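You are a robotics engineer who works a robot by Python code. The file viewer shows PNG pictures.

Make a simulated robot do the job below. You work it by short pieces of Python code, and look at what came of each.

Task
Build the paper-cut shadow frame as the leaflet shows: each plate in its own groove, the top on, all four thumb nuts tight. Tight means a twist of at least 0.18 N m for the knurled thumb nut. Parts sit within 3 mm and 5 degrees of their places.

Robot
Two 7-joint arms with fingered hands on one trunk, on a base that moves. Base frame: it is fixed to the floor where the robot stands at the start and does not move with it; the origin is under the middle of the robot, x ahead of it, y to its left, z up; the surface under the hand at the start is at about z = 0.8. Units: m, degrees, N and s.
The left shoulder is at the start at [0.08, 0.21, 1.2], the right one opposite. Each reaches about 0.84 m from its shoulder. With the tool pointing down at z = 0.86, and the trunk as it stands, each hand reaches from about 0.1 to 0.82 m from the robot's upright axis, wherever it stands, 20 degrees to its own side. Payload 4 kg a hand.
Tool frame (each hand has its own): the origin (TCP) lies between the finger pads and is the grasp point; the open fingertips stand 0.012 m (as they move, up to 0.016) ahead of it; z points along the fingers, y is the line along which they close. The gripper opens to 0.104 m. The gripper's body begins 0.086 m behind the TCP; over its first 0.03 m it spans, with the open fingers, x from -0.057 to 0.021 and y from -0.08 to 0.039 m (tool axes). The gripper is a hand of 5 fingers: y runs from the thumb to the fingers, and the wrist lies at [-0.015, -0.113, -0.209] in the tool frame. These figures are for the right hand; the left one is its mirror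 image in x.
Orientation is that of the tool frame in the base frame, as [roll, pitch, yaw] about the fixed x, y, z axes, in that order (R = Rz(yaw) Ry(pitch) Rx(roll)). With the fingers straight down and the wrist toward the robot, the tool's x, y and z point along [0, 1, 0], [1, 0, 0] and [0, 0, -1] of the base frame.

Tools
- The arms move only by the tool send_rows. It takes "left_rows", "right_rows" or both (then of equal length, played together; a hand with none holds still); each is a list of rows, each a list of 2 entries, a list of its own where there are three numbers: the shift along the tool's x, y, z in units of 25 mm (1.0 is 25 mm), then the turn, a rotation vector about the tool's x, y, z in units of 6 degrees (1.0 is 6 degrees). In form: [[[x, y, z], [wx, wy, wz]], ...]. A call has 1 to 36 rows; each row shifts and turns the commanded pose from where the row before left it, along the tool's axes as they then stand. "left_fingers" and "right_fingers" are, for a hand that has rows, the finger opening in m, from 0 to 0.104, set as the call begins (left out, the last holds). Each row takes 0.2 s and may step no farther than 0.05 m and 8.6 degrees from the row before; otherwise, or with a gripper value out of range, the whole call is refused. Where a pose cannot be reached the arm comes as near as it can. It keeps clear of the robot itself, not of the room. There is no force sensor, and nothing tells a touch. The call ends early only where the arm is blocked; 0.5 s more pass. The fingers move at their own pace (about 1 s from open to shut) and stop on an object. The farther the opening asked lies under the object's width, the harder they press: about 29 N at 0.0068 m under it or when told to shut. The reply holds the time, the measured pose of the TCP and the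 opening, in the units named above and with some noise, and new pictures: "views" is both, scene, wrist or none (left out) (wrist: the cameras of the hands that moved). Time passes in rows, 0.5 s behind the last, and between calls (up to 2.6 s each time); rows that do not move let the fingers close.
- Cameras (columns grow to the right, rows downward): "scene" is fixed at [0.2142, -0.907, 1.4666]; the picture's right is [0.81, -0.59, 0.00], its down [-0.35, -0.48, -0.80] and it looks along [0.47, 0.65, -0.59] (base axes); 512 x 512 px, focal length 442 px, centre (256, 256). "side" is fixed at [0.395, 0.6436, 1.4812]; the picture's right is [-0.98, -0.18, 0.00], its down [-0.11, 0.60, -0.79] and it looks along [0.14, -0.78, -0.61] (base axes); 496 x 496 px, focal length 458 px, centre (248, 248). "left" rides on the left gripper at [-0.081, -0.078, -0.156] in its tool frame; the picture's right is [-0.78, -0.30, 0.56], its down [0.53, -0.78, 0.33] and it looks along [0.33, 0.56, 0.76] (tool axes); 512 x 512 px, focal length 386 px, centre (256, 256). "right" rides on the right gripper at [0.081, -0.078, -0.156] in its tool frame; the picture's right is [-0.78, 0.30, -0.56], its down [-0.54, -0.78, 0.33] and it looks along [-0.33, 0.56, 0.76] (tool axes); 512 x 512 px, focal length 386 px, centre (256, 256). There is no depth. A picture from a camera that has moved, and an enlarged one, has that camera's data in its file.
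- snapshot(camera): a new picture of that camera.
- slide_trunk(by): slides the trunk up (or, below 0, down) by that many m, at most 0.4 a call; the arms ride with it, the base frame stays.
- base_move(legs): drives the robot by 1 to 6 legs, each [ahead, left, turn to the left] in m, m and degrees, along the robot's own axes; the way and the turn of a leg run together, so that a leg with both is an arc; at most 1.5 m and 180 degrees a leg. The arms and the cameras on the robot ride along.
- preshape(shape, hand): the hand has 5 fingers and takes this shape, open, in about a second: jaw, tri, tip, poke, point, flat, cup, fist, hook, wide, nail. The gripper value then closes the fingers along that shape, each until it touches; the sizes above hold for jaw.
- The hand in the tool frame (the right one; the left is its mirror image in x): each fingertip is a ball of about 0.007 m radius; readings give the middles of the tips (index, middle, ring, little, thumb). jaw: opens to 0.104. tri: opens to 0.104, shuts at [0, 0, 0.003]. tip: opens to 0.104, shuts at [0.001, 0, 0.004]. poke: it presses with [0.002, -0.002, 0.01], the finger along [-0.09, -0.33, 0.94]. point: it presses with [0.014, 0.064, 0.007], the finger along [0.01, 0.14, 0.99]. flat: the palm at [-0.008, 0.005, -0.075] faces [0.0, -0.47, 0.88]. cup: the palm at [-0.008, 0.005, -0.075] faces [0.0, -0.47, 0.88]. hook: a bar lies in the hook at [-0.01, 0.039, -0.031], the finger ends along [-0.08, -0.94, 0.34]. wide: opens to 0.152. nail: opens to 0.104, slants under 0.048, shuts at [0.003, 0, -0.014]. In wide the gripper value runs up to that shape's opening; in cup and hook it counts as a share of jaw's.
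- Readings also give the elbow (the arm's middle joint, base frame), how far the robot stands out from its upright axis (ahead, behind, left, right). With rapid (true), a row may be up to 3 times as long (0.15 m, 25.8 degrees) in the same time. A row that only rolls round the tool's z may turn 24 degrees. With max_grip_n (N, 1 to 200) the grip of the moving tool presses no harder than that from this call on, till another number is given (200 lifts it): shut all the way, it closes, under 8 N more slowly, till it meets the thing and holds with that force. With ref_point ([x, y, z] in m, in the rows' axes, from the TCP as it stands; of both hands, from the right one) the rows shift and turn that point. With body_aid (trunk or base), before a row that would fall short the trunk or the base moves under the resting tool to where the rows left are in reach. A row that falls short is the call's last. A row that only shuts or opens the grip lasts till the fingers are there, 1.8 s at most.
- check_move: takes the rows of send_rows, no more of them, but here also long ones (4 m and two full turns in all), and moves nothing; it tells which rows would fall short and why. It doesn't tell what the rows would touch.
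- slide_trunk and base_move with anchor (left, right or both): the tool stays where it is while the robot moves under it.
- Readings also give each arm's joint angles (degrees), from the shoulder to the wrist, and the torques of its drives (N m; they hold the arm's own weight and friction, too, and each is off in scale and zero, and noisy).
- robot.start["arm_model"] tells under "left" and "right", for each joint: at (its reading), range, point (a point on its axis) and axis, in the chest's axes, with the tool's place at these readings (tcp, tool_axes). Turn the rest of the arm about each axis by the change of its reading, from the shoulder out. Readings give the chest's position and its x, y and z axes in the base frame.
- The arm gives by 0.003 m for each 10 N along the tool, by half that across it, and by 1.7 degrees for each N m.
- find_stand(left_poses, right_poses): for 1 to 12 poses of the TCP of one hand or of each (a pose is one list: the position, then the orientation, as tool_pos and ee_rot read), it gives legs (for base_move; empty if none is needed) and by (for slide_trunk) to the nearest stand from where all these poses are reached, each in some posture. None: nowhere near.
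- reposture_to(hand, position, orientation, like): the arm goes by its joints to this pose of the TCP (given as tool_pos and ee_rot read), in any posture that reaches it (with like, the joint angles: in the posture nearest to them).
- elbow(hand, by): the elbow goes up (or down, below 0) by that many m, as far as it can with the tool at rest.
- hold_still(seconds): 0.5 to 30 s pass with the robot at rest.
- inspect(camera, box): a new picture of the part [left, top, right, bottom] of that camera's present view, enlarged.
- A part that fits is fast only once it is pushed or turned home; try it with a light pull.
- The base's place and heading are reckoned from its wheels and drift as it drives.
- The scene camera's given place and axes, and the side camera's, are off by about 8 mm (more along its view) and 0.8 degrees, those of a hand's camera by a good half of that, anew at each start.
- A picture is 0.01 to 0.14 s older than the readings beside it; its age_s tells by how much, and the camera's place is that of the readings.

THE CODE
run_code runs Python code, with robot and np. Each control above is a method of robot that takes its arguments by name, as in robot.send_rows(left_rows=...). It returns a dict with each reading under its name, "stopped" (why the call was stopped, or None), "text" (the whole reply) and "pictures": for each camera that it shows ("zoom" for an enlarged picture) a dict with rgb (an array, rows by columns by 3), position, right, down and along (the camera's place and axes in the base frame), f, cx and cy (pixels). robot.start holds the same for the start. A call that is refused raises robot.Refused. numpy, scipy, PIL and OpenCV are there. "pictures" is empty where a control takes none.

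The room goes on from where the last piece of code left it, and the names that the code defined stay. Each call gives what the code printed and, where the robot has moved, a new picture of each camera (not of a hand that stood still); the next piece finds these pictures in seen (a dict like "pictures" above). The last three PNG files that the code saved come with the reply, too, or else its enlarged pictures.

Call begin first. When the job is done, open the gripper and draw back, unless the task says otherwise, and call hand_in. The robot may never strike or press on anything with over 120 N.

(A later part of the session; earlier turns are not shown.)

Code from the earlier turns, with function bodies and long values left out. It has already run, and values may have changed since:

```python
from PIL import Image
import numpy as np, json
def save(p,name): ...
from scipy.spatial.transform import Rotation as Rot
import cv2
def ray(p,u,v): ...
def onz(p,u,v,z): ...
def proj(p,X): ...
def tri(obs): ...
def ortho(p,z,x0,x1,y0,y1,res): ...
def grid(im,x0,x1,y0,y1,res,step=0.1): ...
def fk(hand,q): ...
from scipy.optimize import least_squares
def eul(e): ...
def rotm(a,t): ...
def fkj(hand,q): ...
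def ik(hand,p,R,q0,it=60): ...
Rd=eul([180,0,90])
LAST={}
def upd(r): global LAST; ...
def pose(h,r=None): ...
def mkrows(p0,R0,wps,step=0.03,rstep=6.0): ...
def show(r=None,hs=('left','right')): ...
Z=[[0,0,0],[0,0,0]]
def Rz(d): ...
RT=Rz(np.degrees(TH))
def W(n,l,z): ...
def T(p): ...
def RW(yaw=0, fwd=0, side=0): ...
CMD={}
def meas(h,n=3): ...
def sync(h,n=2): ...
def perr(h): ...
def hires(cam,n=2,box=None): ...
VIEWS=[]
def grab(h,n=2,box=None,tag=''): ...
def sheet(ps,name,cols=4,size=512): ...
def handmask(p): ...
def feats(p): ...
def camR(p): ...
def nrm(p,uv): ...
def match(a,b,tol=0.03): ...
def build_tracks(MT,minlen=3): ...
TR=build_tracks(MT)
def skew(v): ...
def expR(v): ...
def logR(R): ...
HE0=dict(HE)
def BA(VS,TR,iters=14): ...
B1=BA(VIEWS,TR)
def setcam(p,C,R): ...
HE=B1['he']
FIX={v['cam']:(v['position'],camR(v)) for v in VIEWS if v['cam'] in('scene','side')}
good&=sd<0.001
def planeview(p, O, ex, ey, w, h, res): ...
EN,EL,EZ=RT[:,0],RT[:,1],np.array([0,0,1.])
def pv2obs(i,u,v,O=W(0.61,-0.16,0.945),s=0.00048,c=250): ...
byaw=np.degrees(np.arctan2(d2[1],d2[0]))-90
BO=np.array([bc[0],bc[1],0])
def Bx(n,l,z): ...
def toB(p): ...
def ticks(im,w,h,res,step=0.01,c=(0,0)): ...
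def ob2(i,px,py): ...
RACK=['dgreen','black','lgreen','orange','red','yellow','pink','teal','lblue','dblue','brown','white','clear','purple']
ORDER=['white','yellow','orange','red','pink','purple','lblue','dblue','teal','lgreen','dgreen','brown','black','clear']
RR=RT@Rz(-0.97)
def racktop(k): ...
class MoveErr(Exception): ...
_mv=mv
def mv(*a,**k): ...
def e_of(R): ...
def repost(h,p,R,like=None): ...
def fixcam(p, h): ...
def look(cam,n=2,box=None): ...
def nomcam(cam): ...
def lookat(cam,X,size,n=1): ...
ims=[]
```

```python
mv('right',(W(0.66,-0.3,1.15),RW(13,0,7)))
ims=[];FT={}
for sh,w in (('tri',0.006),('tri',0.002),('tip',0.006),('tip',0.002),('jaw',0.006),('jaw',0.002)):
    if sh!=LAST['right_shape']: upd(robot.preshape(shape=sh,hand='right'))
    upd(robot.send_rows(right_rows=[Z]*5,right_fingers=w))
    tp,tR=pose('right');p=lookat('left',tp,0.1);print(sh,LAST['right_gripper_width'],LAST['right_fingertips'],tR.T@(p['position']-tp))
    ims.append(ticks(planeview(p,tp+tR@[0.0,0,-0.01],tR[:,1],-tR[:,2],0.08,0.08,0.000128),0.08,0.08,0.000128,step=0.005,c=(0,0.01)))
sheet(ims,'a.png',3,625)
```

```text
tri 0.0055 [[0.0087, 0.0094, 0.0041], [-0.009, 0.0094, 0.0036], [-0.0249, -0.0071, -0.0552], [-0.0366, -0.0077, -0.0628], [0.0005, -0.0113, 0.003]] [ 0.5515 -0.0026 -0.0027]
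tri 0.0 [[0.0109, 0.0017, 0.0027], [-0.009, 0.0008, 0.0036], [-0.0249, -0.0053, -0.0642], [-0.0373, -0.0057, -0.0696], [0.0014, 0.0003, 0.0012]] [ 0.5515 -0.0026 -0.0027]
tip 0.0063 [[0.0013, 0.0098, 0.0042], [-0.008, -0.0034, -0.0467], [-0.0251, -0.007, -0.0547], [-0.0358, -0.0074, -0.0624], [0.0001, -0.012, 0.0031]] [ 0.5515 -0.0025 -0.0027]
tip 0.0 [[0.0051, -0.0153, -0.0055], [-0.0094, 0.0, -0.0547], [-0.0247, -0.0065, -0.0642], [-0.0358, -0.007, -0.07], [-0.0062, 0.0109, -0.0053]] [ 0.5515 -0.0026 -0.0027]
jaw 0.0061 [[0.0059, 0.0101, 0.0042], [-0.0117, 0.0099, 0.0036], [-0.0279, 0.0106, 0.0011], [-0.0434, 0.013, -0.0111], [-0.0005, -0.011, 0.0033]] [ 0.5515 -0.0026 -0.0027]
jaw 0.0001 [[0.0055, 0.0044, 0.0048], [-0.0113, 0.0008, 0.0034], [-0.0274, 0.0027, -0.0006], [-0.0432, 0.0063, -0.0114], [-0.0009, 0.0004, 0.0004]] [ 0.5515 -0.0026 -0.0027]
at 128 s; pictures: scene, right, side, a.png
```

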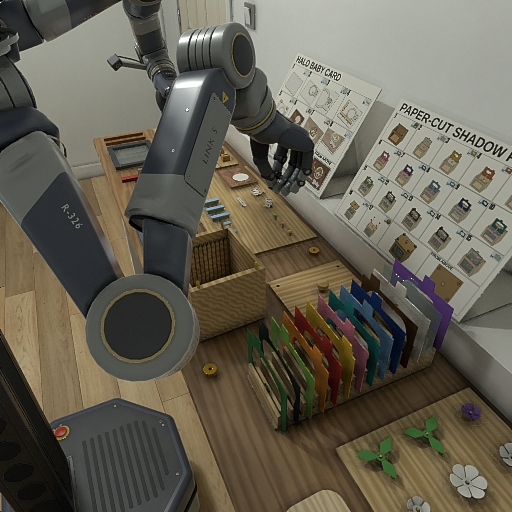

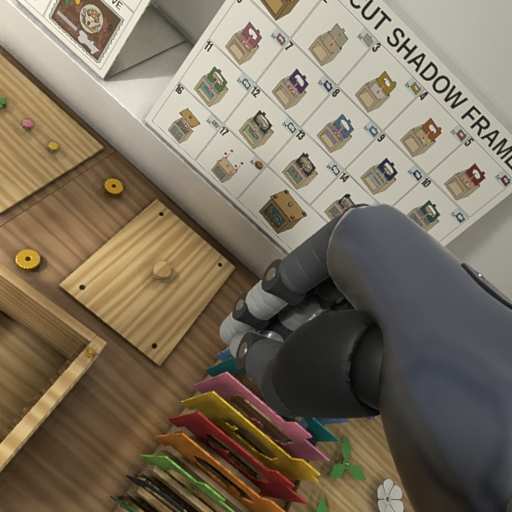

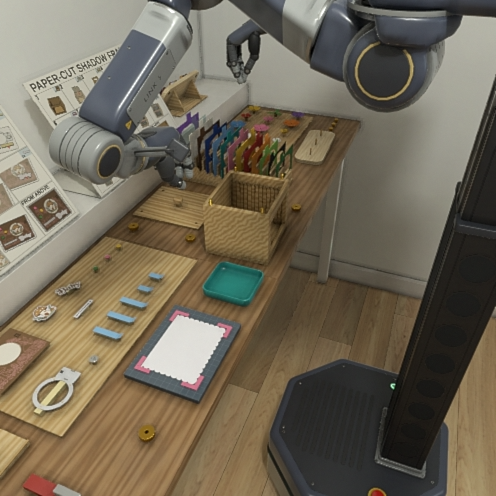

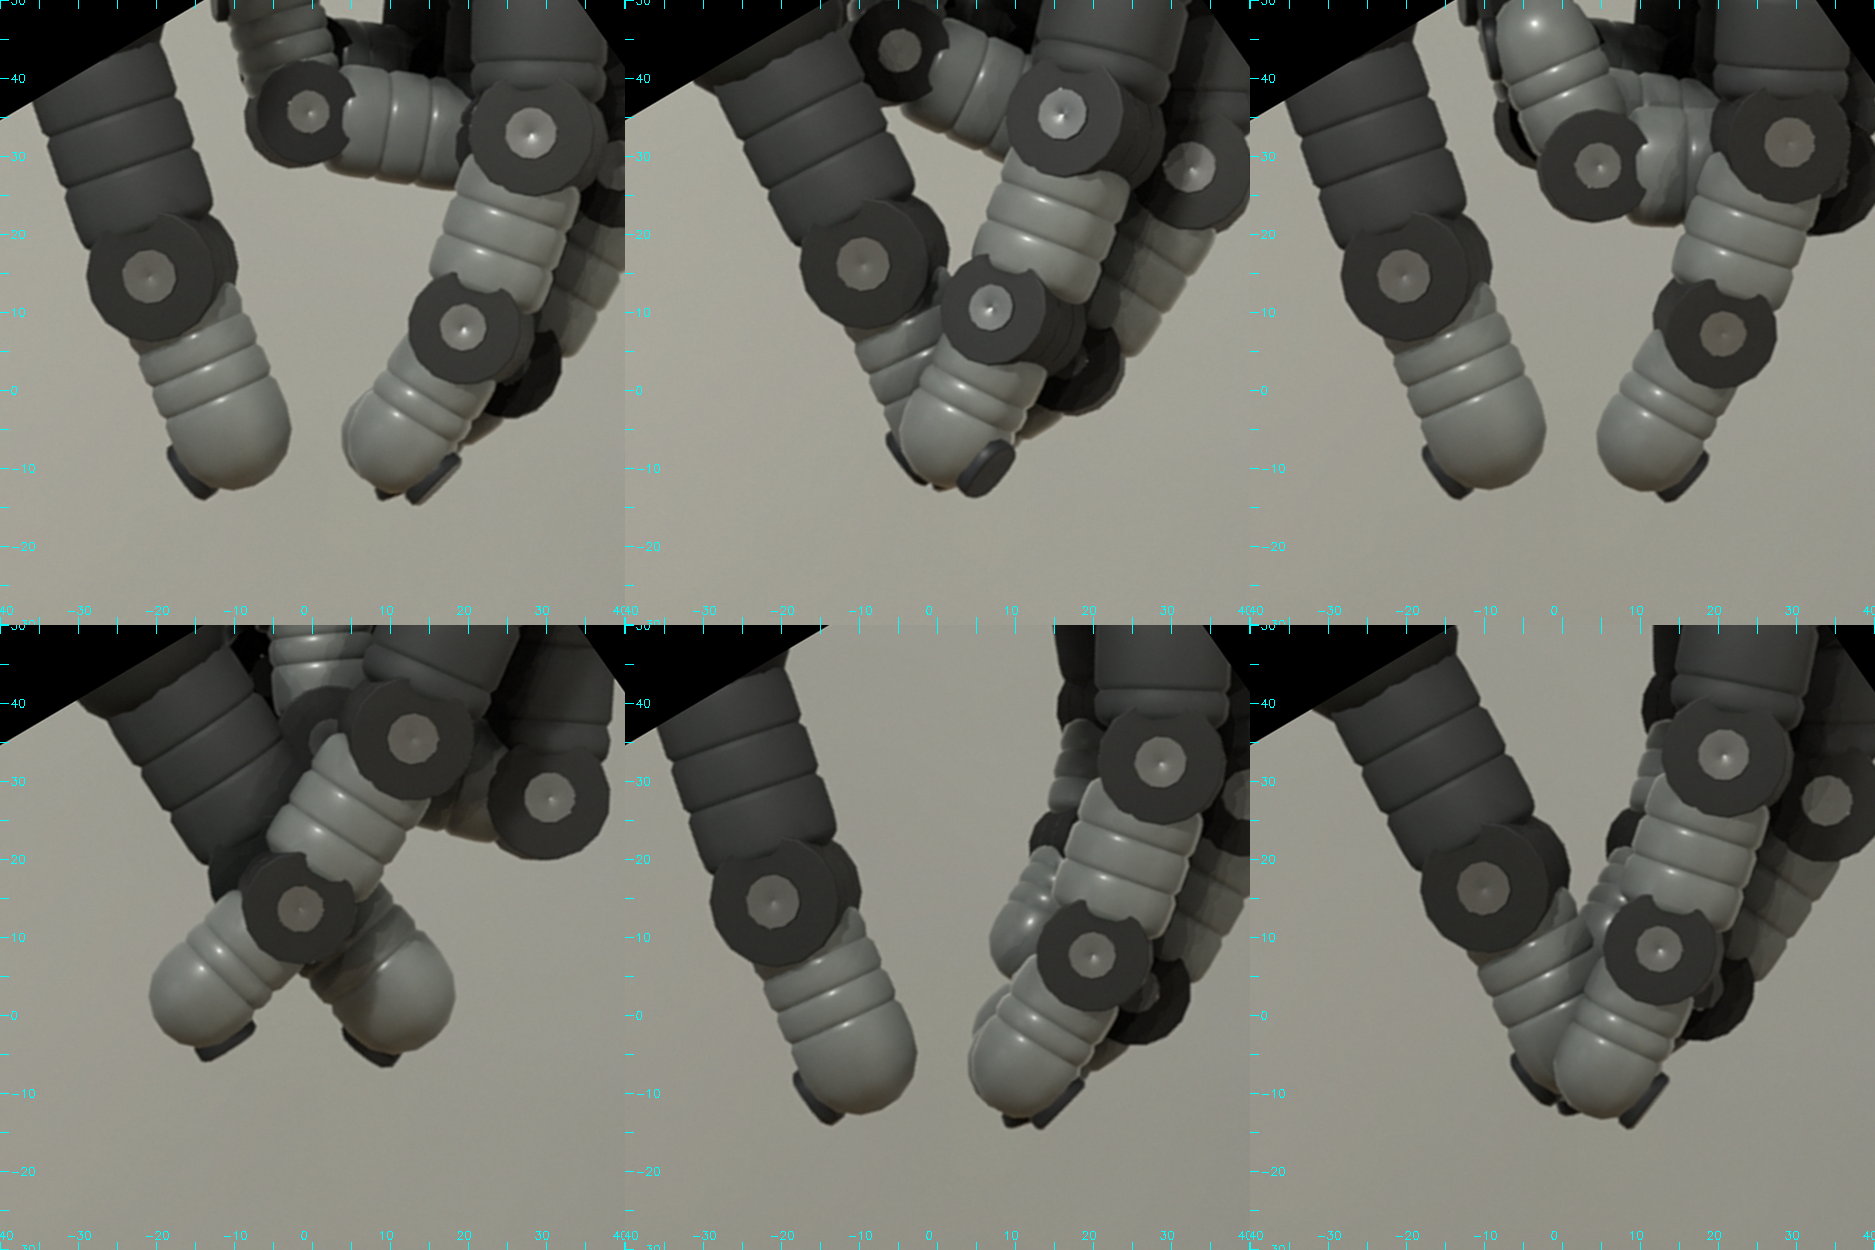

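```python
upd(robot.preshape(shape='tip',hand='right'))
fts=[]
for i in range(6):
    mv('right',(W(0.66+0.005*i,-0.3,1.15),RW(0,5,0)),fingers=0.0065,pad=1);fts.append(LAST['right_fingertips'])
fts=np.array(fts);print(fts.mean(0),fts.std(0),LAST['right_gripper_width'])
FTIP=fts.mean(0)
def toolcam(p,h):
    q=dict(p);C,R=HE[h];q.update(position=C,right=R[:,0],down=R[:,1],along=R[:,2]);return q
def drawpts(im,uv,c=(0,255,0),r=1):
    for u,v in np.atleast_2d(uv):
        if abs(u)<1e4 and abs(v)<1e4: cv2.circle(im,(int(round((u-0.5)*16)),int(round((v-0.5)*16))),int(r*16),c,-1,cv2.LINE_AA,4)
def ball(p,X,r,n=40):
    d=X-p['position'];d/=np.linalg.norm(d);a=np.cross(d,[0,0,1]);a/=np.linalg.norm(a);b=np.cross(d,a);t=np.linspace(0,2*np.pi,n)
    return proj(p,X+r*(np.cos(t)[:,None]*a+np.sin(t)[:,None]*b))
p=look('right',2,[190,260,320,390]);q=toolcam(p,'right');im=p['rgb'].copy()
drawpts(im,ball(q,FTIP[0],0.0068),r=1.5);drawpts(im,ball(q,FTIP[4],0.0076),r=1.5)
Image.fromarray(im).save('a.png');print(q['f']/np.linalg.norm(FTIP[0]-q['position'])/1000,'px/mm')
```

```text
[[ 0.0005  0.0102  0.0039]
 [-0.0088 -0.0038 -0.0472]
 [-0.0248 -0.0069 -0.0556]
 [-0.0364 -0.009  -0.0614]
 [-0.0003 -0.0118  0.003 ]] [[0.0001 0.0007 0.0006]
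 [0.     0.     0.    ]
 [0.0003 0.     0.0001]
 [0.0001 0.0001 0.0001]
 [0.     0.003  0.0004]] 0.0065
15.195076464311049 px/mm
at 134 s; pictures: scene, right, side, a.png
```

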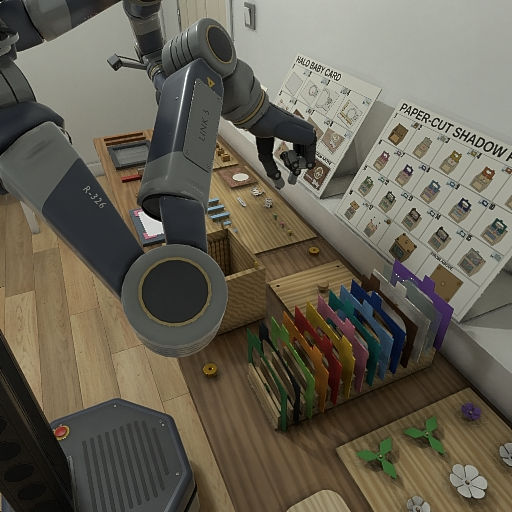

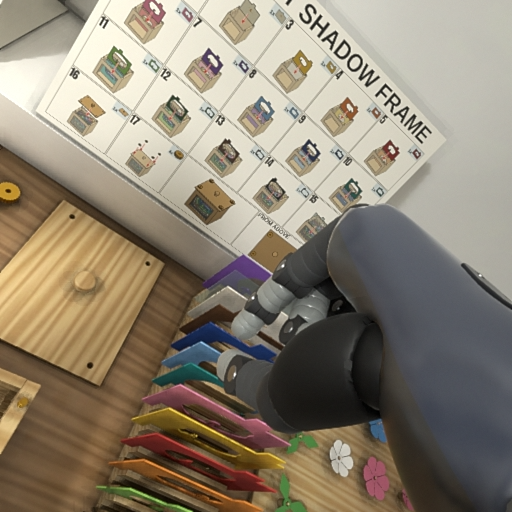

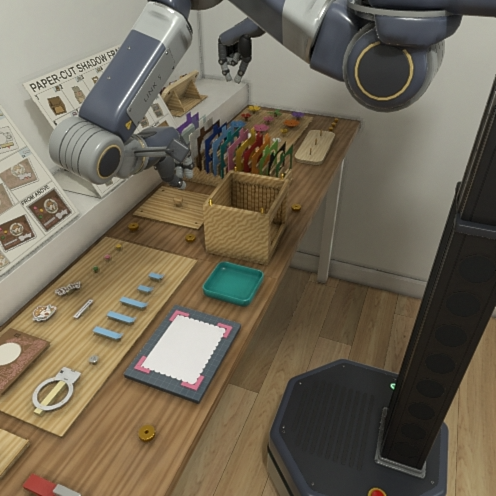

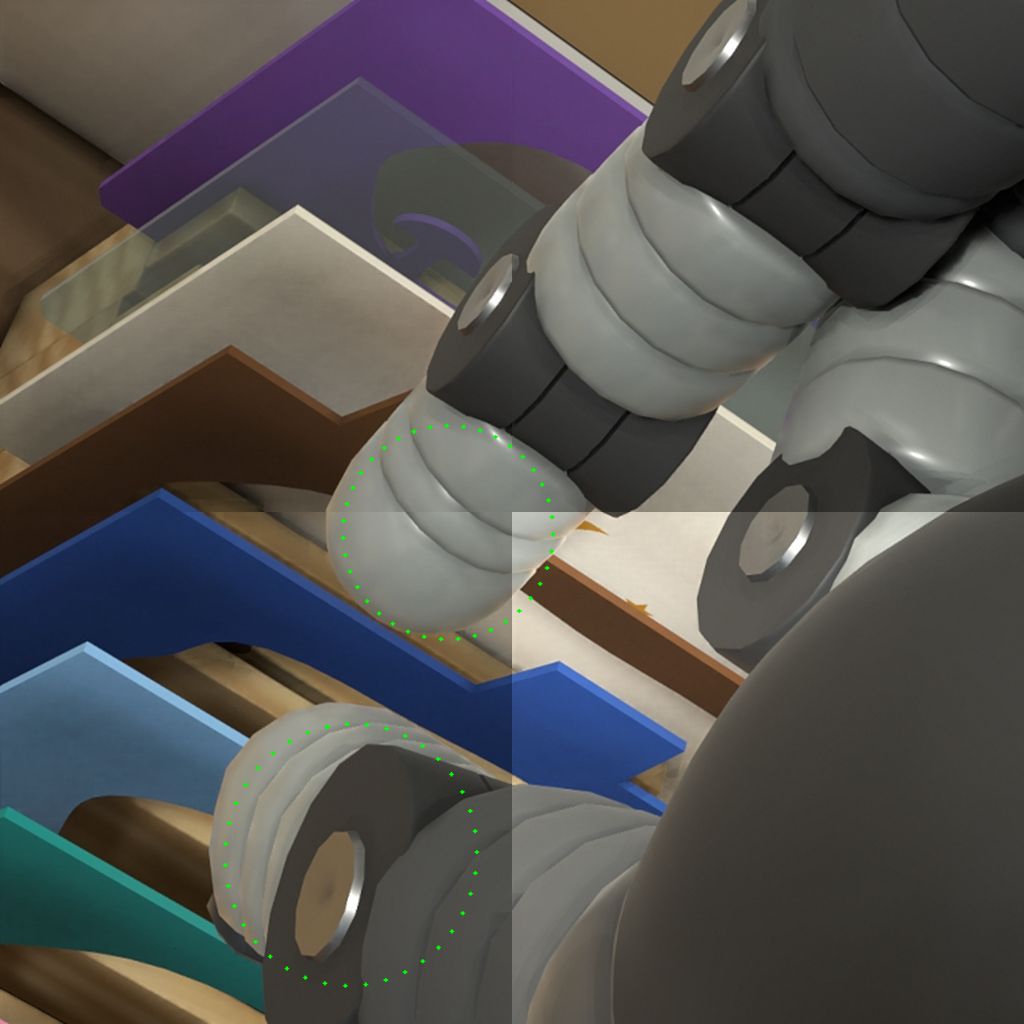

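```python
from scipy.ndimage import map_coordinates,gaussian_filter
def prep(p):
    if 'lg' not in p:
        im=np.asarray(p['rgb']).astype(np.float32);p['lg']=cv2.GaussianBlur(np.sqrt(im+4),(0,0),0.7)
        m=p.get('mask',handmask(p)).copy();N=496 if p['cam']=='side' else 512
        for k in range(N,im.shape[0],N): m[k-3:k+3]=0;m[:,k-3:k+3]=0
        p['m']=m
def samp(img,uv):
    return cv2.remap(img,(uv[...,0]-0.5).astype(np.float32),(uv[...,1]-0.5).astype(np.float32),cv2.INTER_LINEAR,borderMode=cv2.BORDER_CONSTANT)
def segpts(segs,ns):
    P=[];D=[]
    for (a,b),n in zip(segs,ns):
        t=(np.arange(n)+0.5)/n;P.append(a+np.outer(t,b-a));D.append(np.tile((b-a)/np.linalg.norm(b-a),(n,1)))
    return np.vstack(P),np.vstack(D)
def edgefit(model,x0,sig,views,searches=(0.003,0.002,0.001,0.0007),sp_=0.003,thr=0.12,score=None,verbose=False):
    x=np.array(x0,float);x0=x.copy();sig=np.array(sig,float)
    for p in views: prep(p)
    for S in searches:
        data=[]
        for p in views:
            segs=model(x,p,x)
            if not len(segs): continue
            ns=[max(2,int(np.linalg.norm(b-a)/sp_)) for a,b in segs];P,D=segpts(segs,ns)
            uv=proj(p,P);t=proj(p,P+D*1e-3)-uv;t/=np.linalg.norm(t,axis=1,keepdims=True);nn=np.c_[-t[:,1],t[:,0]]
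            sc=p['f']/np.median((P-p['position'])@p['along']);K=int(max(3,S*sc))+2;ks=np.arange(-K,K+0.01,0.5)
            pts=uv[:,None]+ks[None,:,None]*nn[:,None]
            prof=np.mean([samp(p['lg'],pts+a*t[:,None]) for a in(-2,0,2)],0)
            ok=samp(p['m'],pts).min(1)>200
            if 'occ' in p: ok&=~p['occ'](P)
            g=np.linalg.norm(prof[:,4:]-prof[:,:-4],axis=2)/2
            gs=g if score is None else score(g,prof,p)
            kk=ks[2:-2];gw=gs*np.exp(-0.5*(kk/(K*0.9))**2)
            j=np.clip(gw.argmax(1),1,len(kk)-2);i=np.arange(len(j))
            a,b,c=g[i,j-1],g[i,j],g[i,j+1];off=kk[j]+0.5*np.clip(0.5*(a-c)/np.minimum(a-2*b+c,-1e-6),-1,1)
            ok&=(gs[i,j]>thr)&(j>1)&(j<len(kk)-2)
            data.append((p,ns,ok,uv+off[:,None]*nn,nn,sc))
        xr=x.copy()
        def res(y):
            xx=x0+y*sig;r=[]
            for p,ns,ok,tg,nn,sc in data:
                P,_=segpts(model(xx,p,xr),ns);e=((proj(p,P)-tg)*nn).sum(1)[ok]/sc
                c=max(S/4,0.00015);r.append(np.sign(e)*np.sqrt(np.log1p((e/c)**2))*c/max(c,0.0005))
            return np.concatenate(r+[y])
        s=least_squares(res,(x-x0)/sig,max_nfev=8,diff_step=None);x=x0+s.x*sig
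    info=[]
    for p,ns,ok,tg,nn,sc in data:
        P,_=segpts(model(x,p,x),ns);e=((proj(p,P)-tg)*nn).sum(1)/sc;p['fit']=(proj(p,P),tg,ok&(abs(e)<0.0004));info.append((int(p['fit'][2].sum()),len(e)))
    sd=np.sqrt(np.diag(np.linalg.inv(s.jac.T@s.jac)))*sig
    return x,sd,info
def fitim(p,r=1.5):
    im=np.asarray(p['rgb']).astype(np.uint8).copy();uv,tg,ok=p['fit'];drawpts(im,uv[ok],(0,255,0),r);drawpts(im,uv[~ok],(255,0,255),r);return im
def boxmodel(x,p,xr):
    cx,cy,yaw,zr,il,inn,ol,on,Lr,pit,gw,g0=x;R=Rz(yaw);O=np.array([cx,cy,0]);f=lambda *a:O+R@np.array(a)
    c=(p['position']-np.array([xr[0],xr[1],0]))@Rz(xr[2]);S=[]
    for s in(1,-1):
        S+=[(f(-inn+.015,s*il,zr),f(inn-.015,s*il,zr)),(f(s*inn,-il+.005,zr),f(s*inn,il-.005,zr)),(f(-on+.025,s*ol,zr),f(on-.025,s*ol,zr)),(f(s*on,-ol+.005,zr),f(s*on,ol-.005,zr))]
        if -s*c[1]>-0.01:
            for k in range(1,13):
                for e in(1,-1):
                    n=g0+(k-6.5)*pit+e*gw/2
                    if abs(c[0]-(k-6.5)*0.01)<0.13: S.append((f(n,s*Lr,0.893),f(n,s*Lr,0.905)))
    return S
vs=[VIEWS[i] for i in (6,7,8,10,13,14,15,16,18,19,20,21)]
x,sd,info=edgefit(boxmodel,[BO[0],BO[1],byaw,0.9347,0.0757,0.0696,0.0876,0.0777,0.069,0.00995,0.0026,0],[.002,.002,.5,.002,.002,.002,.002,.002,.002,.0002,.001,.001],vs,searches=(0.0012,0.001,0.0007))
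print(np.round(x,5),np.round(sd,5),info);BX=x
sheet([fitim(VIEWS[i]) for i in (8,15)],'a.png',2,1024)
```

```text
[ 0.5561 -0.2659 -8.6471  0.9353  0.076   0.0698  0.0878  0.0778  0.0699  0.01    0.0024 -0.0001] [0.     0.     0.0147 0.     0.     0.     0.     0.     0.0001 0.     0.0001 0.    ] [(257, 442), (278, 410), (313, 442), (229, 410), (317, 442), (255, 426), (350, 474), (275, 442), (356, 442), (301, 394), (330, 442), (319, 346)]
at 134 s; pictures: none, as the robot has not moved
```

```python
BO=np.array([BX[0],BX[1],0]);RB=Rz(BX[2]);ZR=BX[3]
TAB={n:-(0.05-0.1*i/11) for i,n in enumerate(ORDER[1:13])};TAB['white']=TAB['clear']=0.0   # along l (left positive)
PD=dict(w=0.0748,h=0.107,th=0.0175,t=0.0018,cw=0.004,ch=0.006)
def outline(c,d=None):
    d=d or PD;w,h,th=d['w'],d['h'],d['th']
    return np.array([(w,0),(w,-h+d['ch']),(w-d['cw'],-h),(-w+d['cw'],-h),(-w,-h+d['ch']),(-w,0),(c-.014,0),(c-.012,th),(c+.012,th),(c+.014,0)])
def platesegs(O,R,c,p,cam,which,d=None,zmin=-1):
    d=d or PD;o=outline(c,d);S=[]
    for i in which:
        a,b=o[i].copy(),o[(i+1)%10].copy();e=(b-a)/np.linalg.norm(b-a);m=np.array([-e[1],e[0]])
        a,b=a+e*0.001,b-e*0.001
        if i in(0,4): a[1]=max(a[1],zmin);b[1]=max(b[1],zmin)
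        side=(cam[1:]-a)@m>0
        if abs(cam[0])<0.002: ns=[]
        else: ns=[-np.sign(cam[0])] if side else [np.sign(cam[0])]
        for s in ns: S.append((O+R@np.r_[s*d['t']/2,a],O+R@np.r_[s*d['t']/2,b]))
    return S
def platemodel(O0,R0,c,which,zmin=-1):
    def m(x,p,xr):
        d=dict(PD)
        if len(x)>6: d.update(w=x[6],h=x[7],th=x[8],t=x[9])
        O=O0+R0@x[:3];R=R0@expR(np.radians(x[3:6]))
        cam=(p['position']-O0-R0@xr[:3])@(R0@expR(np.radians(xr[3:6])))
        return platesegs(O,R,c,p,cam,p.get('which',which),d,zmin)
    return m
PL={}
vs=[VIEWS[i] for i in (1,2,3,4,11,14,15,19,21)]
for k,nme in enumerate(RACK):
    O0=racktop(k)
    x,sd,info=edgefit(platemodel(O0,RR,TAB[nme],[0,4,5,6,7,8,9],-0.045),[0]*6+[0.0748,0.107,0.0175,0.0018],[.002,.002,.002,.5,1,.5,.001,.001,.001,.001],vs,searches=(0.002,0.001,0.0007))
    PL[nme]=(O0+RR@x[:3],RR@expR(np.radians(x[3:6])))
    print(nme,np.round(x[:3]*1000,1),np.round(x[3:6],2),np.round(x[6:]*1000,2),sum(i[0] for i in info))
# map for locating cameras
MAPX=B1['X'][good];gi=np.where(good)[0]
MAPD=np.array([VIEWS[a]['de'][i] for k in gi for a,i in TR[k]]);MAPI=np.array([j for j,k in enumerate(gi) for _ in TR[k]])
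xt=T(MAPX);static=(xt[:,0]>0.95)|((xt[:,1]>-0.05)&(xt[:,1]<0.3))|(xt[:,1]<-0.53)
print(static.sum(),len(static))
def locate(p,verbose=True):
    feats(p);kp=p['kp'];uv=proj(p,MAPX);vis=static&((MAPX-p['position'])@p['along']>0.05)&(uv>0).all(1)&(uv<p['rgb'].shape[0]).all(1)
    sel=vis[MAPI];ids=MAPI[sel];D=2-2*p['de']@MAPD[sel].T
    far=np.linalg.norm(kp[:,None]-uv[ids][None],axis=2)>p['f']*0.015;D[far]=9
    if D.shape[1]==0: return None
    j=D.argmin(1);ok=D[np.arange(len(j)),j]<0.22;X=MAPX[ids[j[ok]]];u=kp[ok]
    C0,R0=np.array(p['position']),camR(p)
    def res(y,c):
        R=R0@expR(y[3:]*np.radians(0.08));Y=(X-C0-y[:3]*0.0007)@R;e=(p['f']*Y[:,:2]/Y[:,2:]+[p['cx'],p['cy']]-u).ravel()/(p['f']/773)
        return np.r_[np.sign(e)*np.sqrt(np.log1p((e/c)**2))*c/0.6,y]
    y=np.zeros(6)
    for c in(4,1.5,0.6): y=least_squares(res,y,args=(c,)).x
    n=(abs(res(y,0.6)[:-6]).reshape(-1,2).max(1)<1.2).sum()
    if verbose: print('locate',p['cam'],n,'/',len(u),np.round(T(y[:3])*0.7,1),np.round(y[3:]*0.08,2))
    if n>=12:
        setcam(p,C0+y[:3]*0.0007,R0@expR(y[3:]*np.radians(0.08)))
        if p['cam'] in HE:
            tR=camR(p)@HE[p['cam']][1].T;p['tool']=(p['position']-tR@HE[p['cam']][0],tR)
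    return n
p=look('right');locate(p);p=look('left');locate(p)
```

```text
dgreen [-0.1 -0.2 -0.7] [0.19 0.21 0.01] [ 74.66 107.    17.79   1.52] 263
black [-1.7 -0.2 -0.4] [ 0.15 -0.68 -0.  ] [ 74.64 107.    17.79   1.39] 368
lgreen [-0.4 -0.1  0.2] [ 0.23 -0.   -0.08] [ 74.9  107.    17.91   1.61] 458
orange [-0.1 -0.1  0.5] [-0.05  0.   -0.11] [ 75.03 107.    18.15   1.36] 502
red [-0.5 -0.1  0.1] [ 0.15 -0.09 -0.07] [ 74.84 107.    17.97   1.62] 393
yellow [-0.3 -0.1  0.7] [-0.05 -0.03 -0.09] [ 75.02 107.    17.85   1.47] 425
pink [-0.4 -0.   0.6] [-0.13 -0.02 -0.07] [ 75.1  107.    18.14   1.5 ] 435
teal [-0.7 -0.2  0.1] [ 0.19  0.06 -0.03] [ 74.61 107.    16.09   1.67] 344
lblue [-0.5 -0.   0.5] [-0.04 -0.06 -0.13] [ 74.99 107.    18.11   1.7 ] 439
dblue [-0.3 -0.  -0.6] [-0.18 -0.11 -0.09] [ 74.98 107.    19.15   1.63] 307
brown [-0.8 -0.3 -0.3] [0.1  0.72 0.17] [ 74.83 107.    17.99   1.15] 435
white [-0.6 -0.1  0.6] [-0.05 -0.04 -0.15] [ 75.11 107.    18.08   1.38] 411
clear [-0.9 -0.1  0.3] [-0.01 -0.15 -0.04] [ 75.02 107.    18.16   1.53] 329
purple [-0.8 -0.2 -0.1] [0.05 0.5  0.02] [ 74.76 107.    17.81   1.51] 411
1242 1396
locate right 457 / 502 [-0.3  0.2 -0.1] [ 0.04  0.   -0.  ]
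locate left 80 / 91 [ 0.7 -0.1  0.4] [ 0.04 -0.01  0.01]
at 134 s; pictures: 296_zoom.png, 297_zoom.png, 298_zoom.png
```

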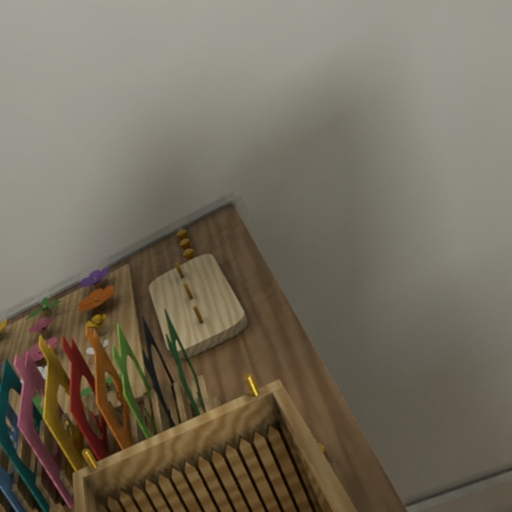

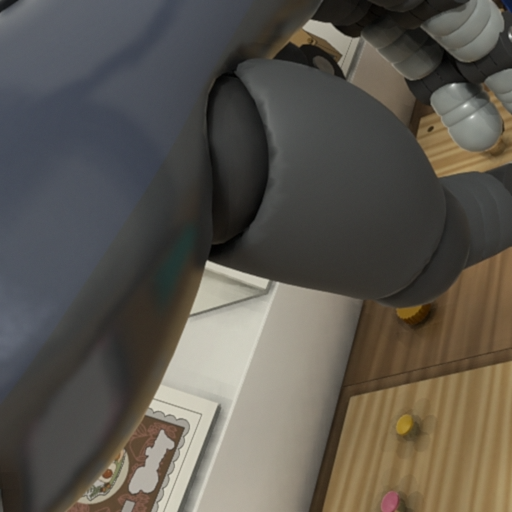

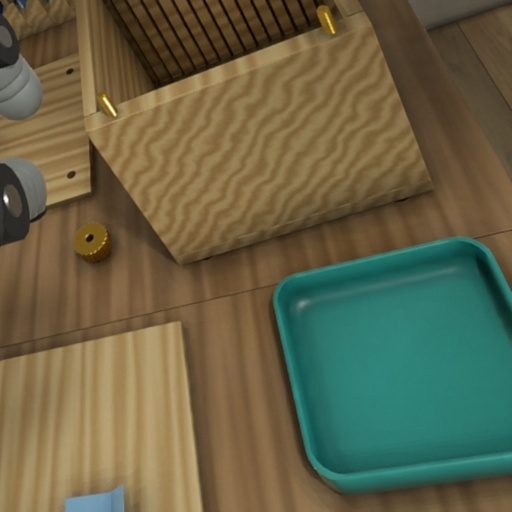

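```python
PD.update(w=0.075,th=0.018,t=0.0015,h=0.1065)
G=np.array([0.0005,0,0.004])
def Ry(d): return Rot.from_euler('y',d,degrees=True).as_matrix()
def Rx(d): return Rot.from_euler('x',d,degrees=True).as_matrix()
RRK=RR@Rz(-0.07)
def grasp_pose(nme,depth=0.0055,tilt=5,dn=0.0,dl=0.0):
    O,R=PL[nme];P=O+R@[dn,TAB[nme]+dl,PD['th']-depth];Rt=RRK@Ry(-tilt)@Rd
    return P-Rt@G,Rt
def tweak(h,d,R=None,**k): return mv(h,(CMD[h][0]+np.array(d),CMD[h][1] if R is None else R),**k)
gp,gR=grasp_pose('white',dn=-0.0008)
mv('right',[(gp+EZ*0.13,gR)]);print(perr('right'))
mv('right',[(gp+EZ*0.04,gR),(gp+EZ*0.02,gR,0.01)],pad=1);print(perr('right'));show(hs=['right'])
p=look('right');locate(p);print('true-cmd',T(p['tool'][0]-CMD['right'][0])*1000)
def overlay_plate(p,O,R,c,col=(0,255,0),im=None):
    im=np.asarray(p['rgb']).astype(np.uint8).copy() if im is None else im
    o=outline(c);S=[(O+R@np.r_[0,o[i]],O+R@np.r_[0,o[(i+1)%10]]) for i in range(10)]
    P,_=segpts(S,[max(2,int(np.linalg.norm(b-a)/0.003)) for a,b in S]);drawpts(im,proj(p,P),col,1.0);return im
z=lookat('right',gp,0.06);z2=lookat('scene',gp,0.1)
sheet([overlay_plate(z,*PL['white'],0),overlay_plate(z2,*PL['white'],0)],'a.png',2,700)
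```

```text
(array([0. , 0.7, 0.3]), array([0.1 , 0.1 , 0.24]))
(array([-0.8, -0.7,  0. ]), array([0.  , 0.1 , 0.14]))
right [0.7483, -0.5822, 0.9921] [175.1, 0.0, 78.5] w 0.0065 q [55.9, 54.5, -71.5, 75.1, 41.0, -54.7, 14.6] el [0.3167, -0.5886, 1.1478]
locate right 198 / 246 [-0.2  0.6 -0.6] [ 0.01  0.03 -0.11]
true-cmd [-0.987  -0.1576 -0.8494]
at 137 s; pictures: scene, right, side, a.png
```

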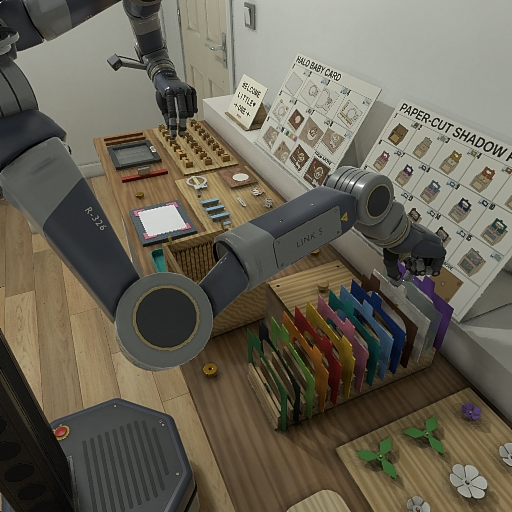

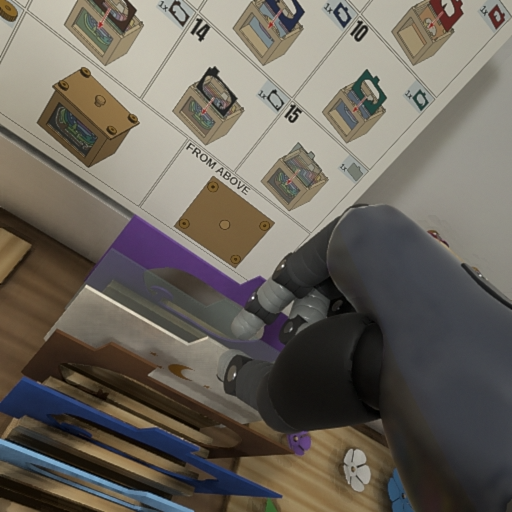

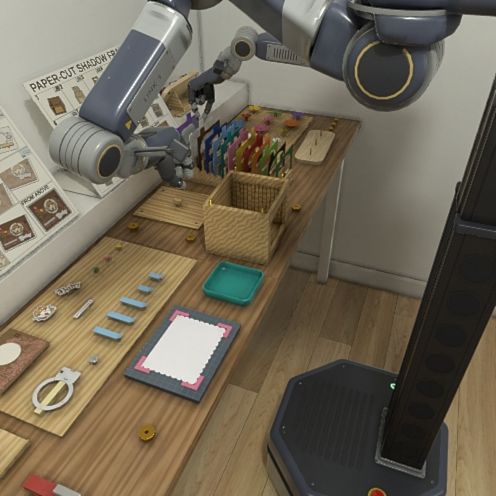

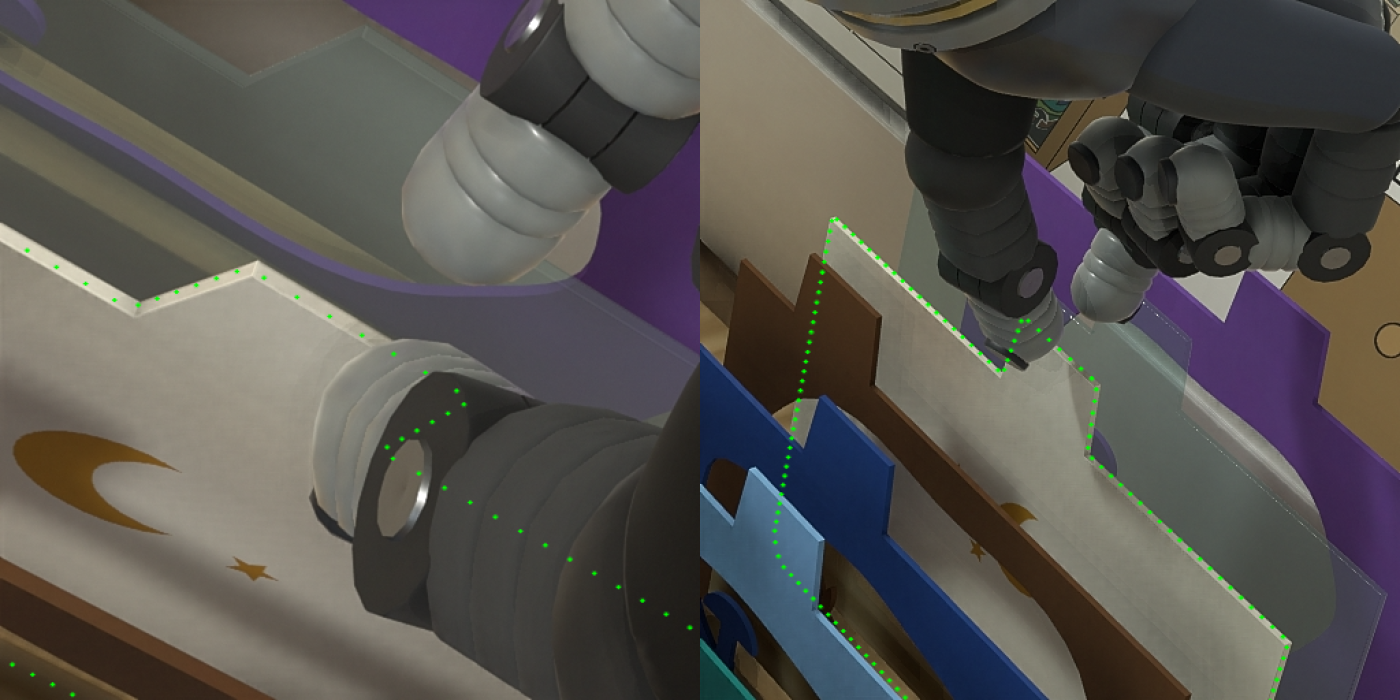

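```python
corr=W(0.001,0,0.0006)
mv('right',[(gp+corr+EZ*0.02,gR),(gp+corr,gR,0.004)],pad=1);print(perr('right'),LAST['right_fingertips'][0],LAST['right_fingertips'][4],LAST['right_gripper_width'])
z=lookat('right',gp,0.06);z2=lookat('scene',gp,0.1);z3=lookat('side',gp,0.1)
sheet([overlay_plate(q,*PL['clear'],0,(255,0,255),overlay_plate(q,*PL['white'],0)) for q in (z,z2,z3)],'a.png',3,650)
```

```text
(array([-0.4,  0.9, -0.2]), array([0.  , 0.1 , 0.14])) [0.0004, 0.0099, 0.0036] [-0.0003, -0.0105, 0.0028] 0.0065
at 139 s; pictures: scene, right, side, a.png
```

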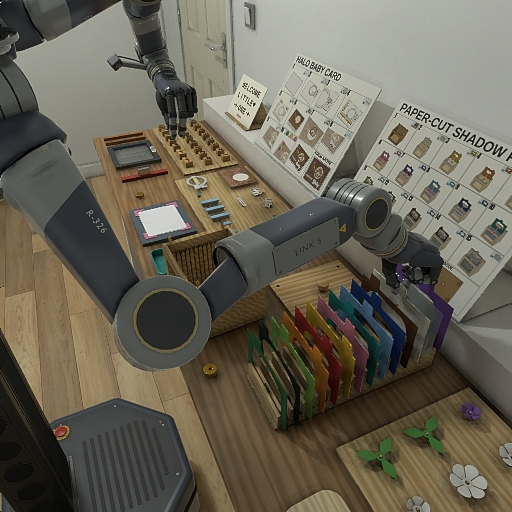

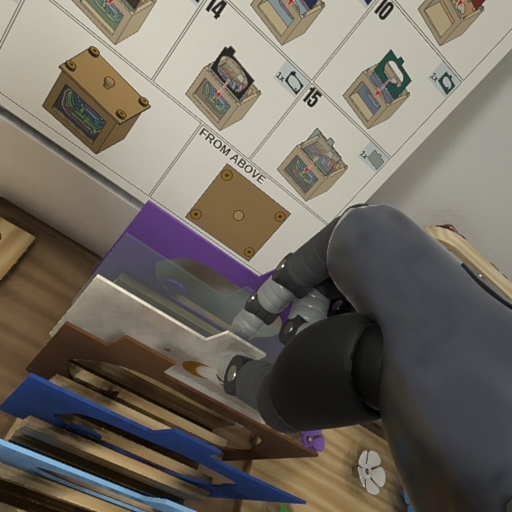

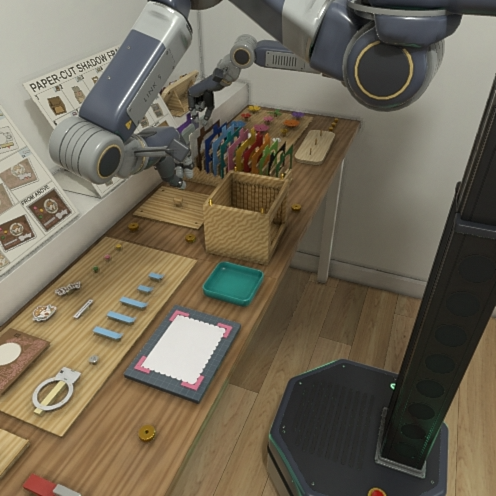

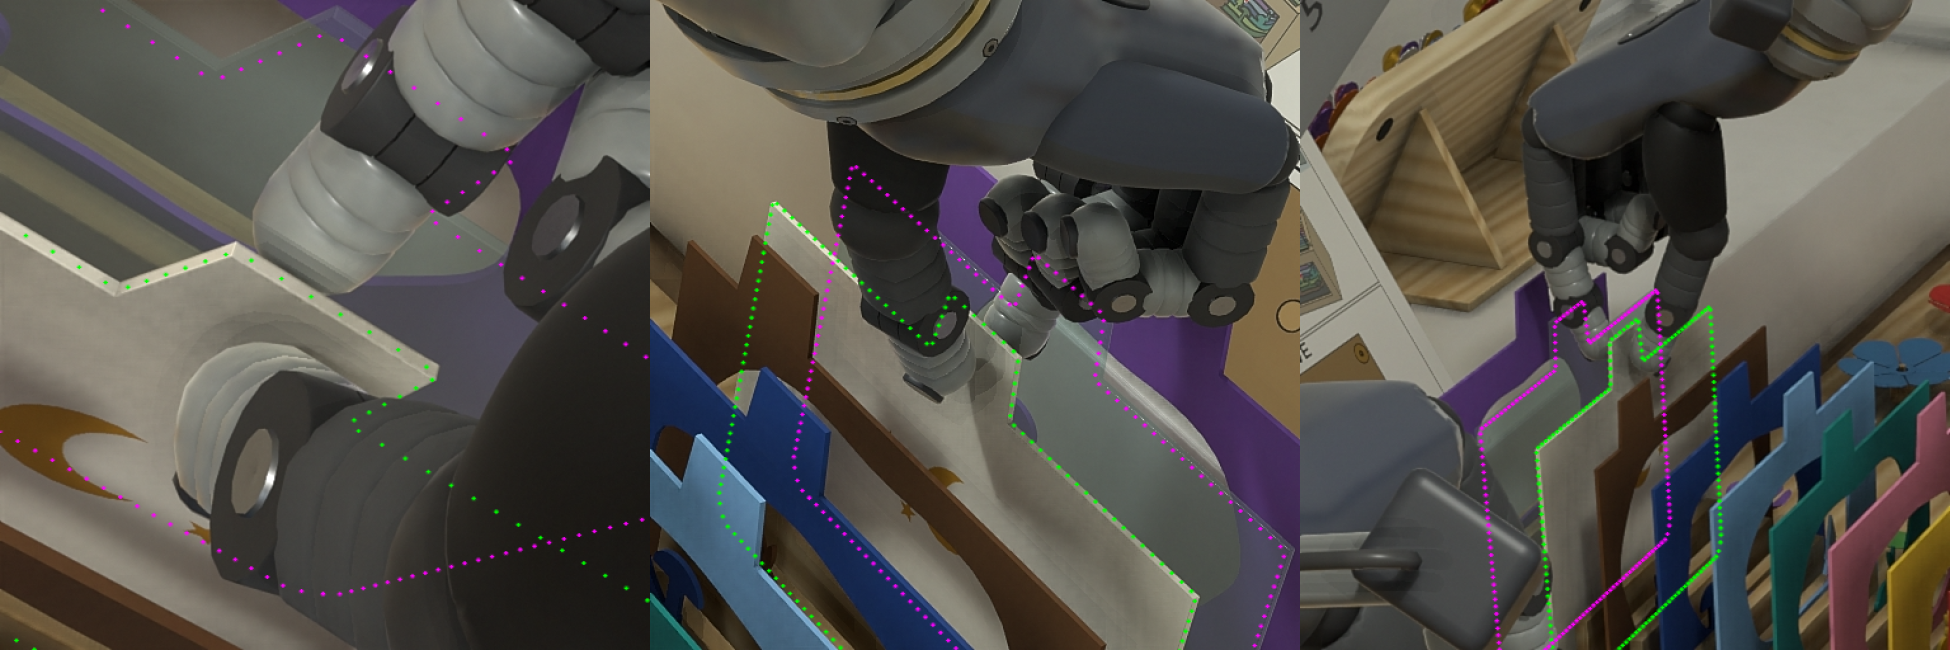

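```python
r=upd(robot.send_rows(right_rows=[Z]*4,right_fingers=0.0,max_grip_n=15));print(r['right_gripper_width'],r['right_fingertips'][0],r['right_fingertips'][4],perr('right'))
tweak('right',EZ*0.015,step=0.004,pad=1);r=LAST;print(r['right_gripper_width'],r['right_fingertips'][0],r['right_fingertips'][4],perr('right'))
def inhand_nom(nme,gp,gR):
    O,R=PL[nme];return gR.T@(O-gp),gR.T@R
IH=inhand_nom('white',gp,gR)
def held():
    tp,tR=pose('right');return tp+tR@IH[0],tR@IH[1]
z=look('right');z2=lookat('scene',held()[0]-EZ*0.04,0.22,2)
sheet([overlay_plate(q,*held(),0) for q in (z,z2)],'a.png',2,1000)
```

```text
0.0001 [0.0037, 0.0047, 0.0038] [0.0006, -0.0061, 0.002] (array([-0.2,  0.6, -0.2]), array([0.  , 0.1 , 0.04]))
0.0001 [0.0037, 0.0047, 0.0038] [0.0006, -0.0061, 0.002] (array([ 0.1,  0.4, -1.8]), array([0.1 , 0.1 , 0.14]))
at 142 s; pictures: scene, right, side, a.png
```

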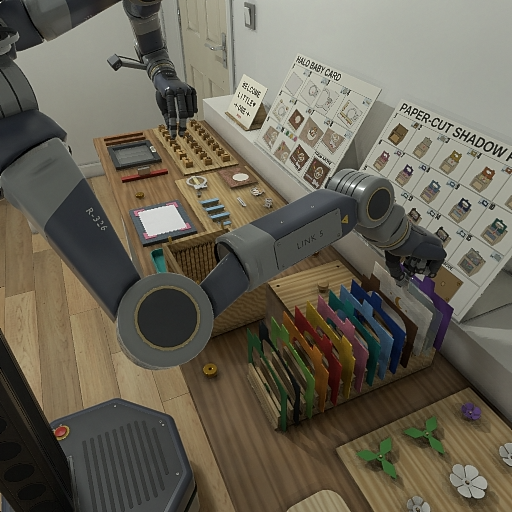

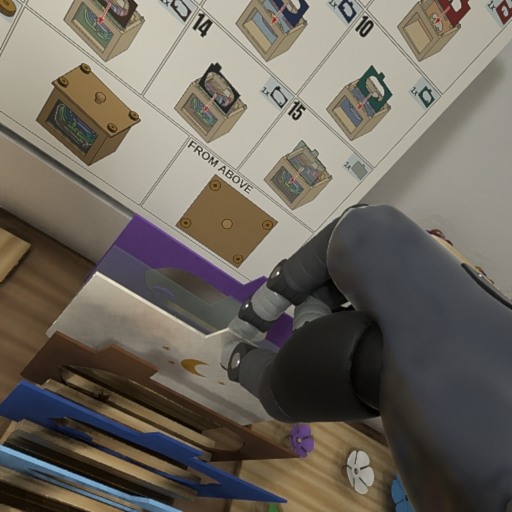

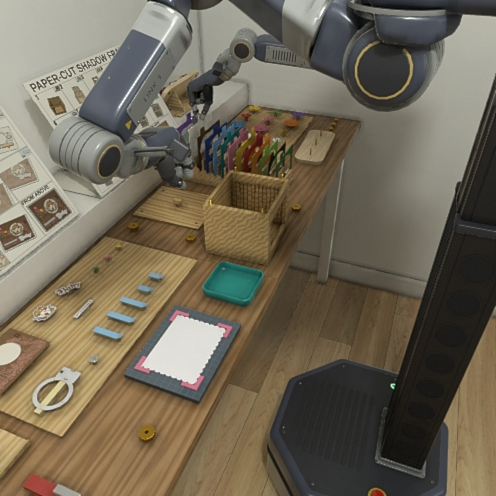

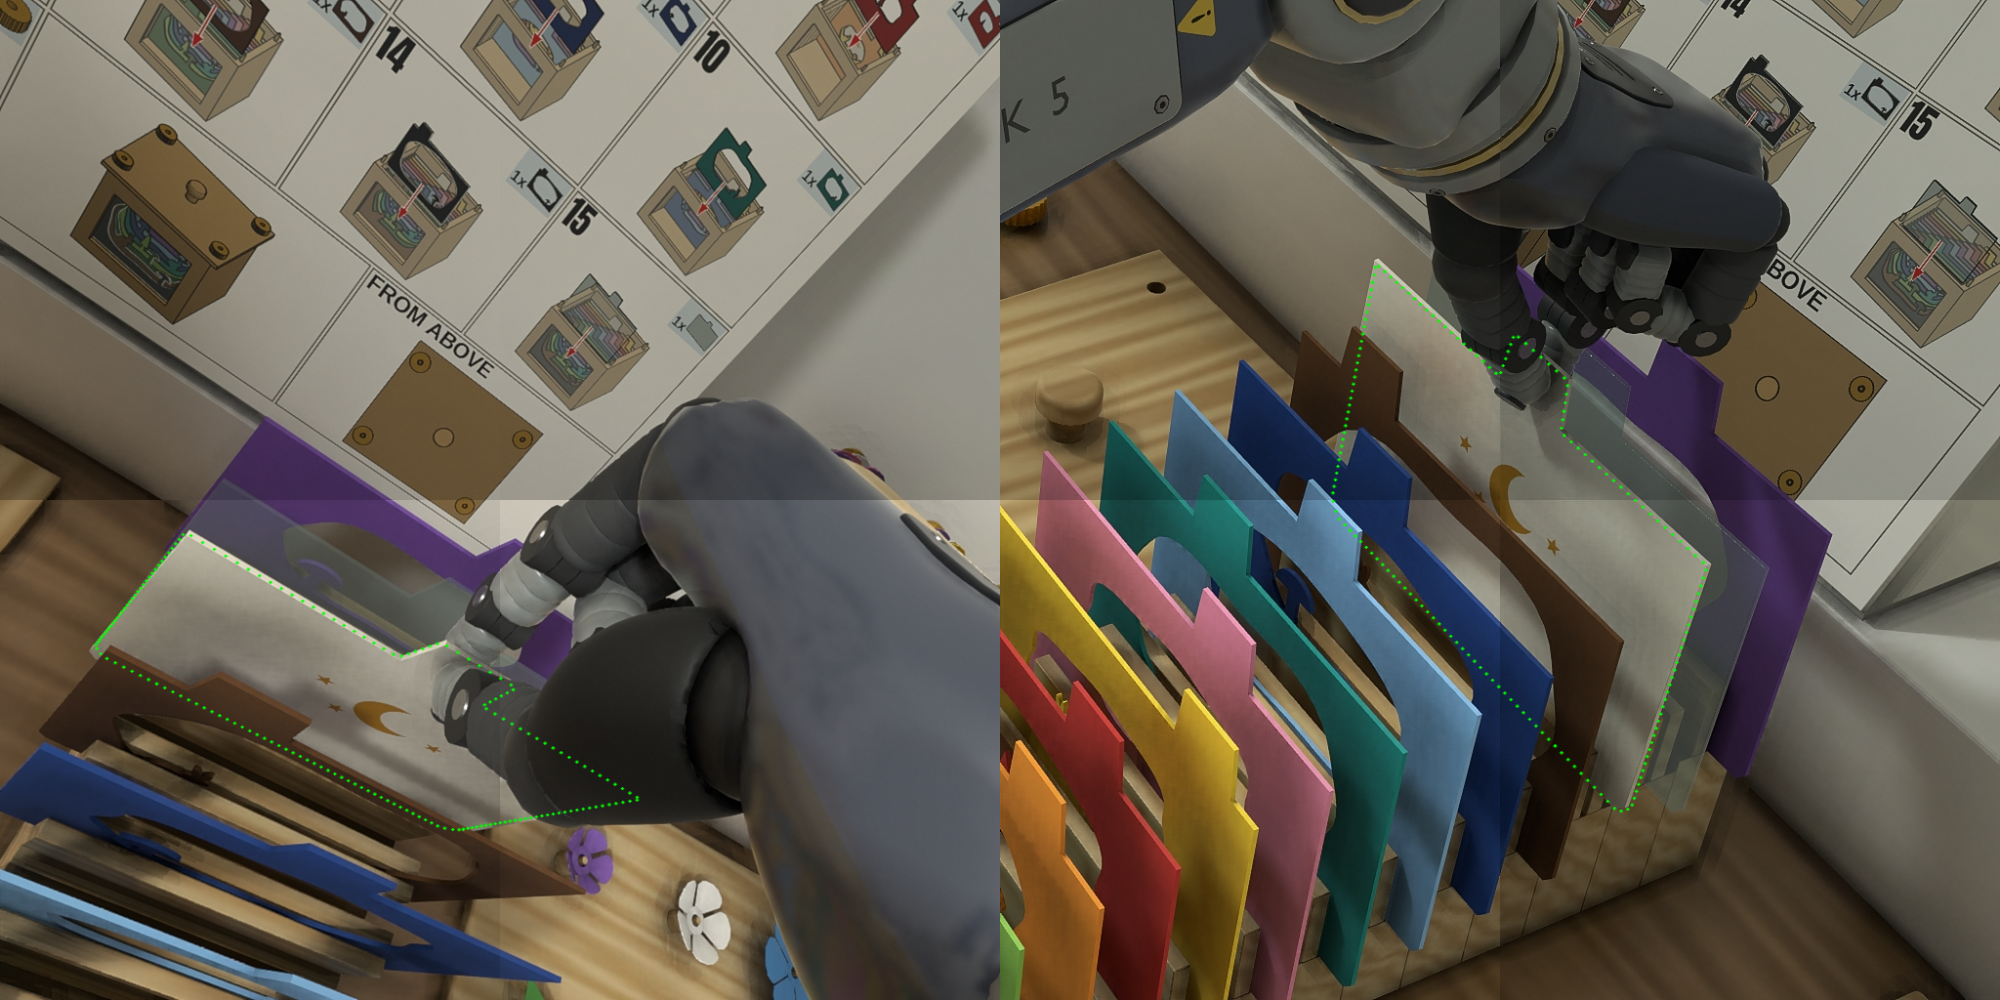

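```python
tweak('right',EZ*0.022,step=0.004,pad=2);r=LAST;print(r['right_gripper_width'],r['right_fingertips'][0],r['right_fingertips'][4],perr('right'))
z=look('right');z2=lookat('scene',held()[0]-EZ*0.04,0.22,2)
sheet([overlay_plate(q,*held(),0) for q in (z,z2)],'a.png',2,1000)
```

```text
0.0001 [0.0037, 0.0047, 0.0038] [-0.0001, -0.0045, 0.002] (array([-0.8, -0.4,  0.1]), array([0.1 , 0.1 , 0.24]))
at 143 s; pictures: scene, right, side, a.png
```

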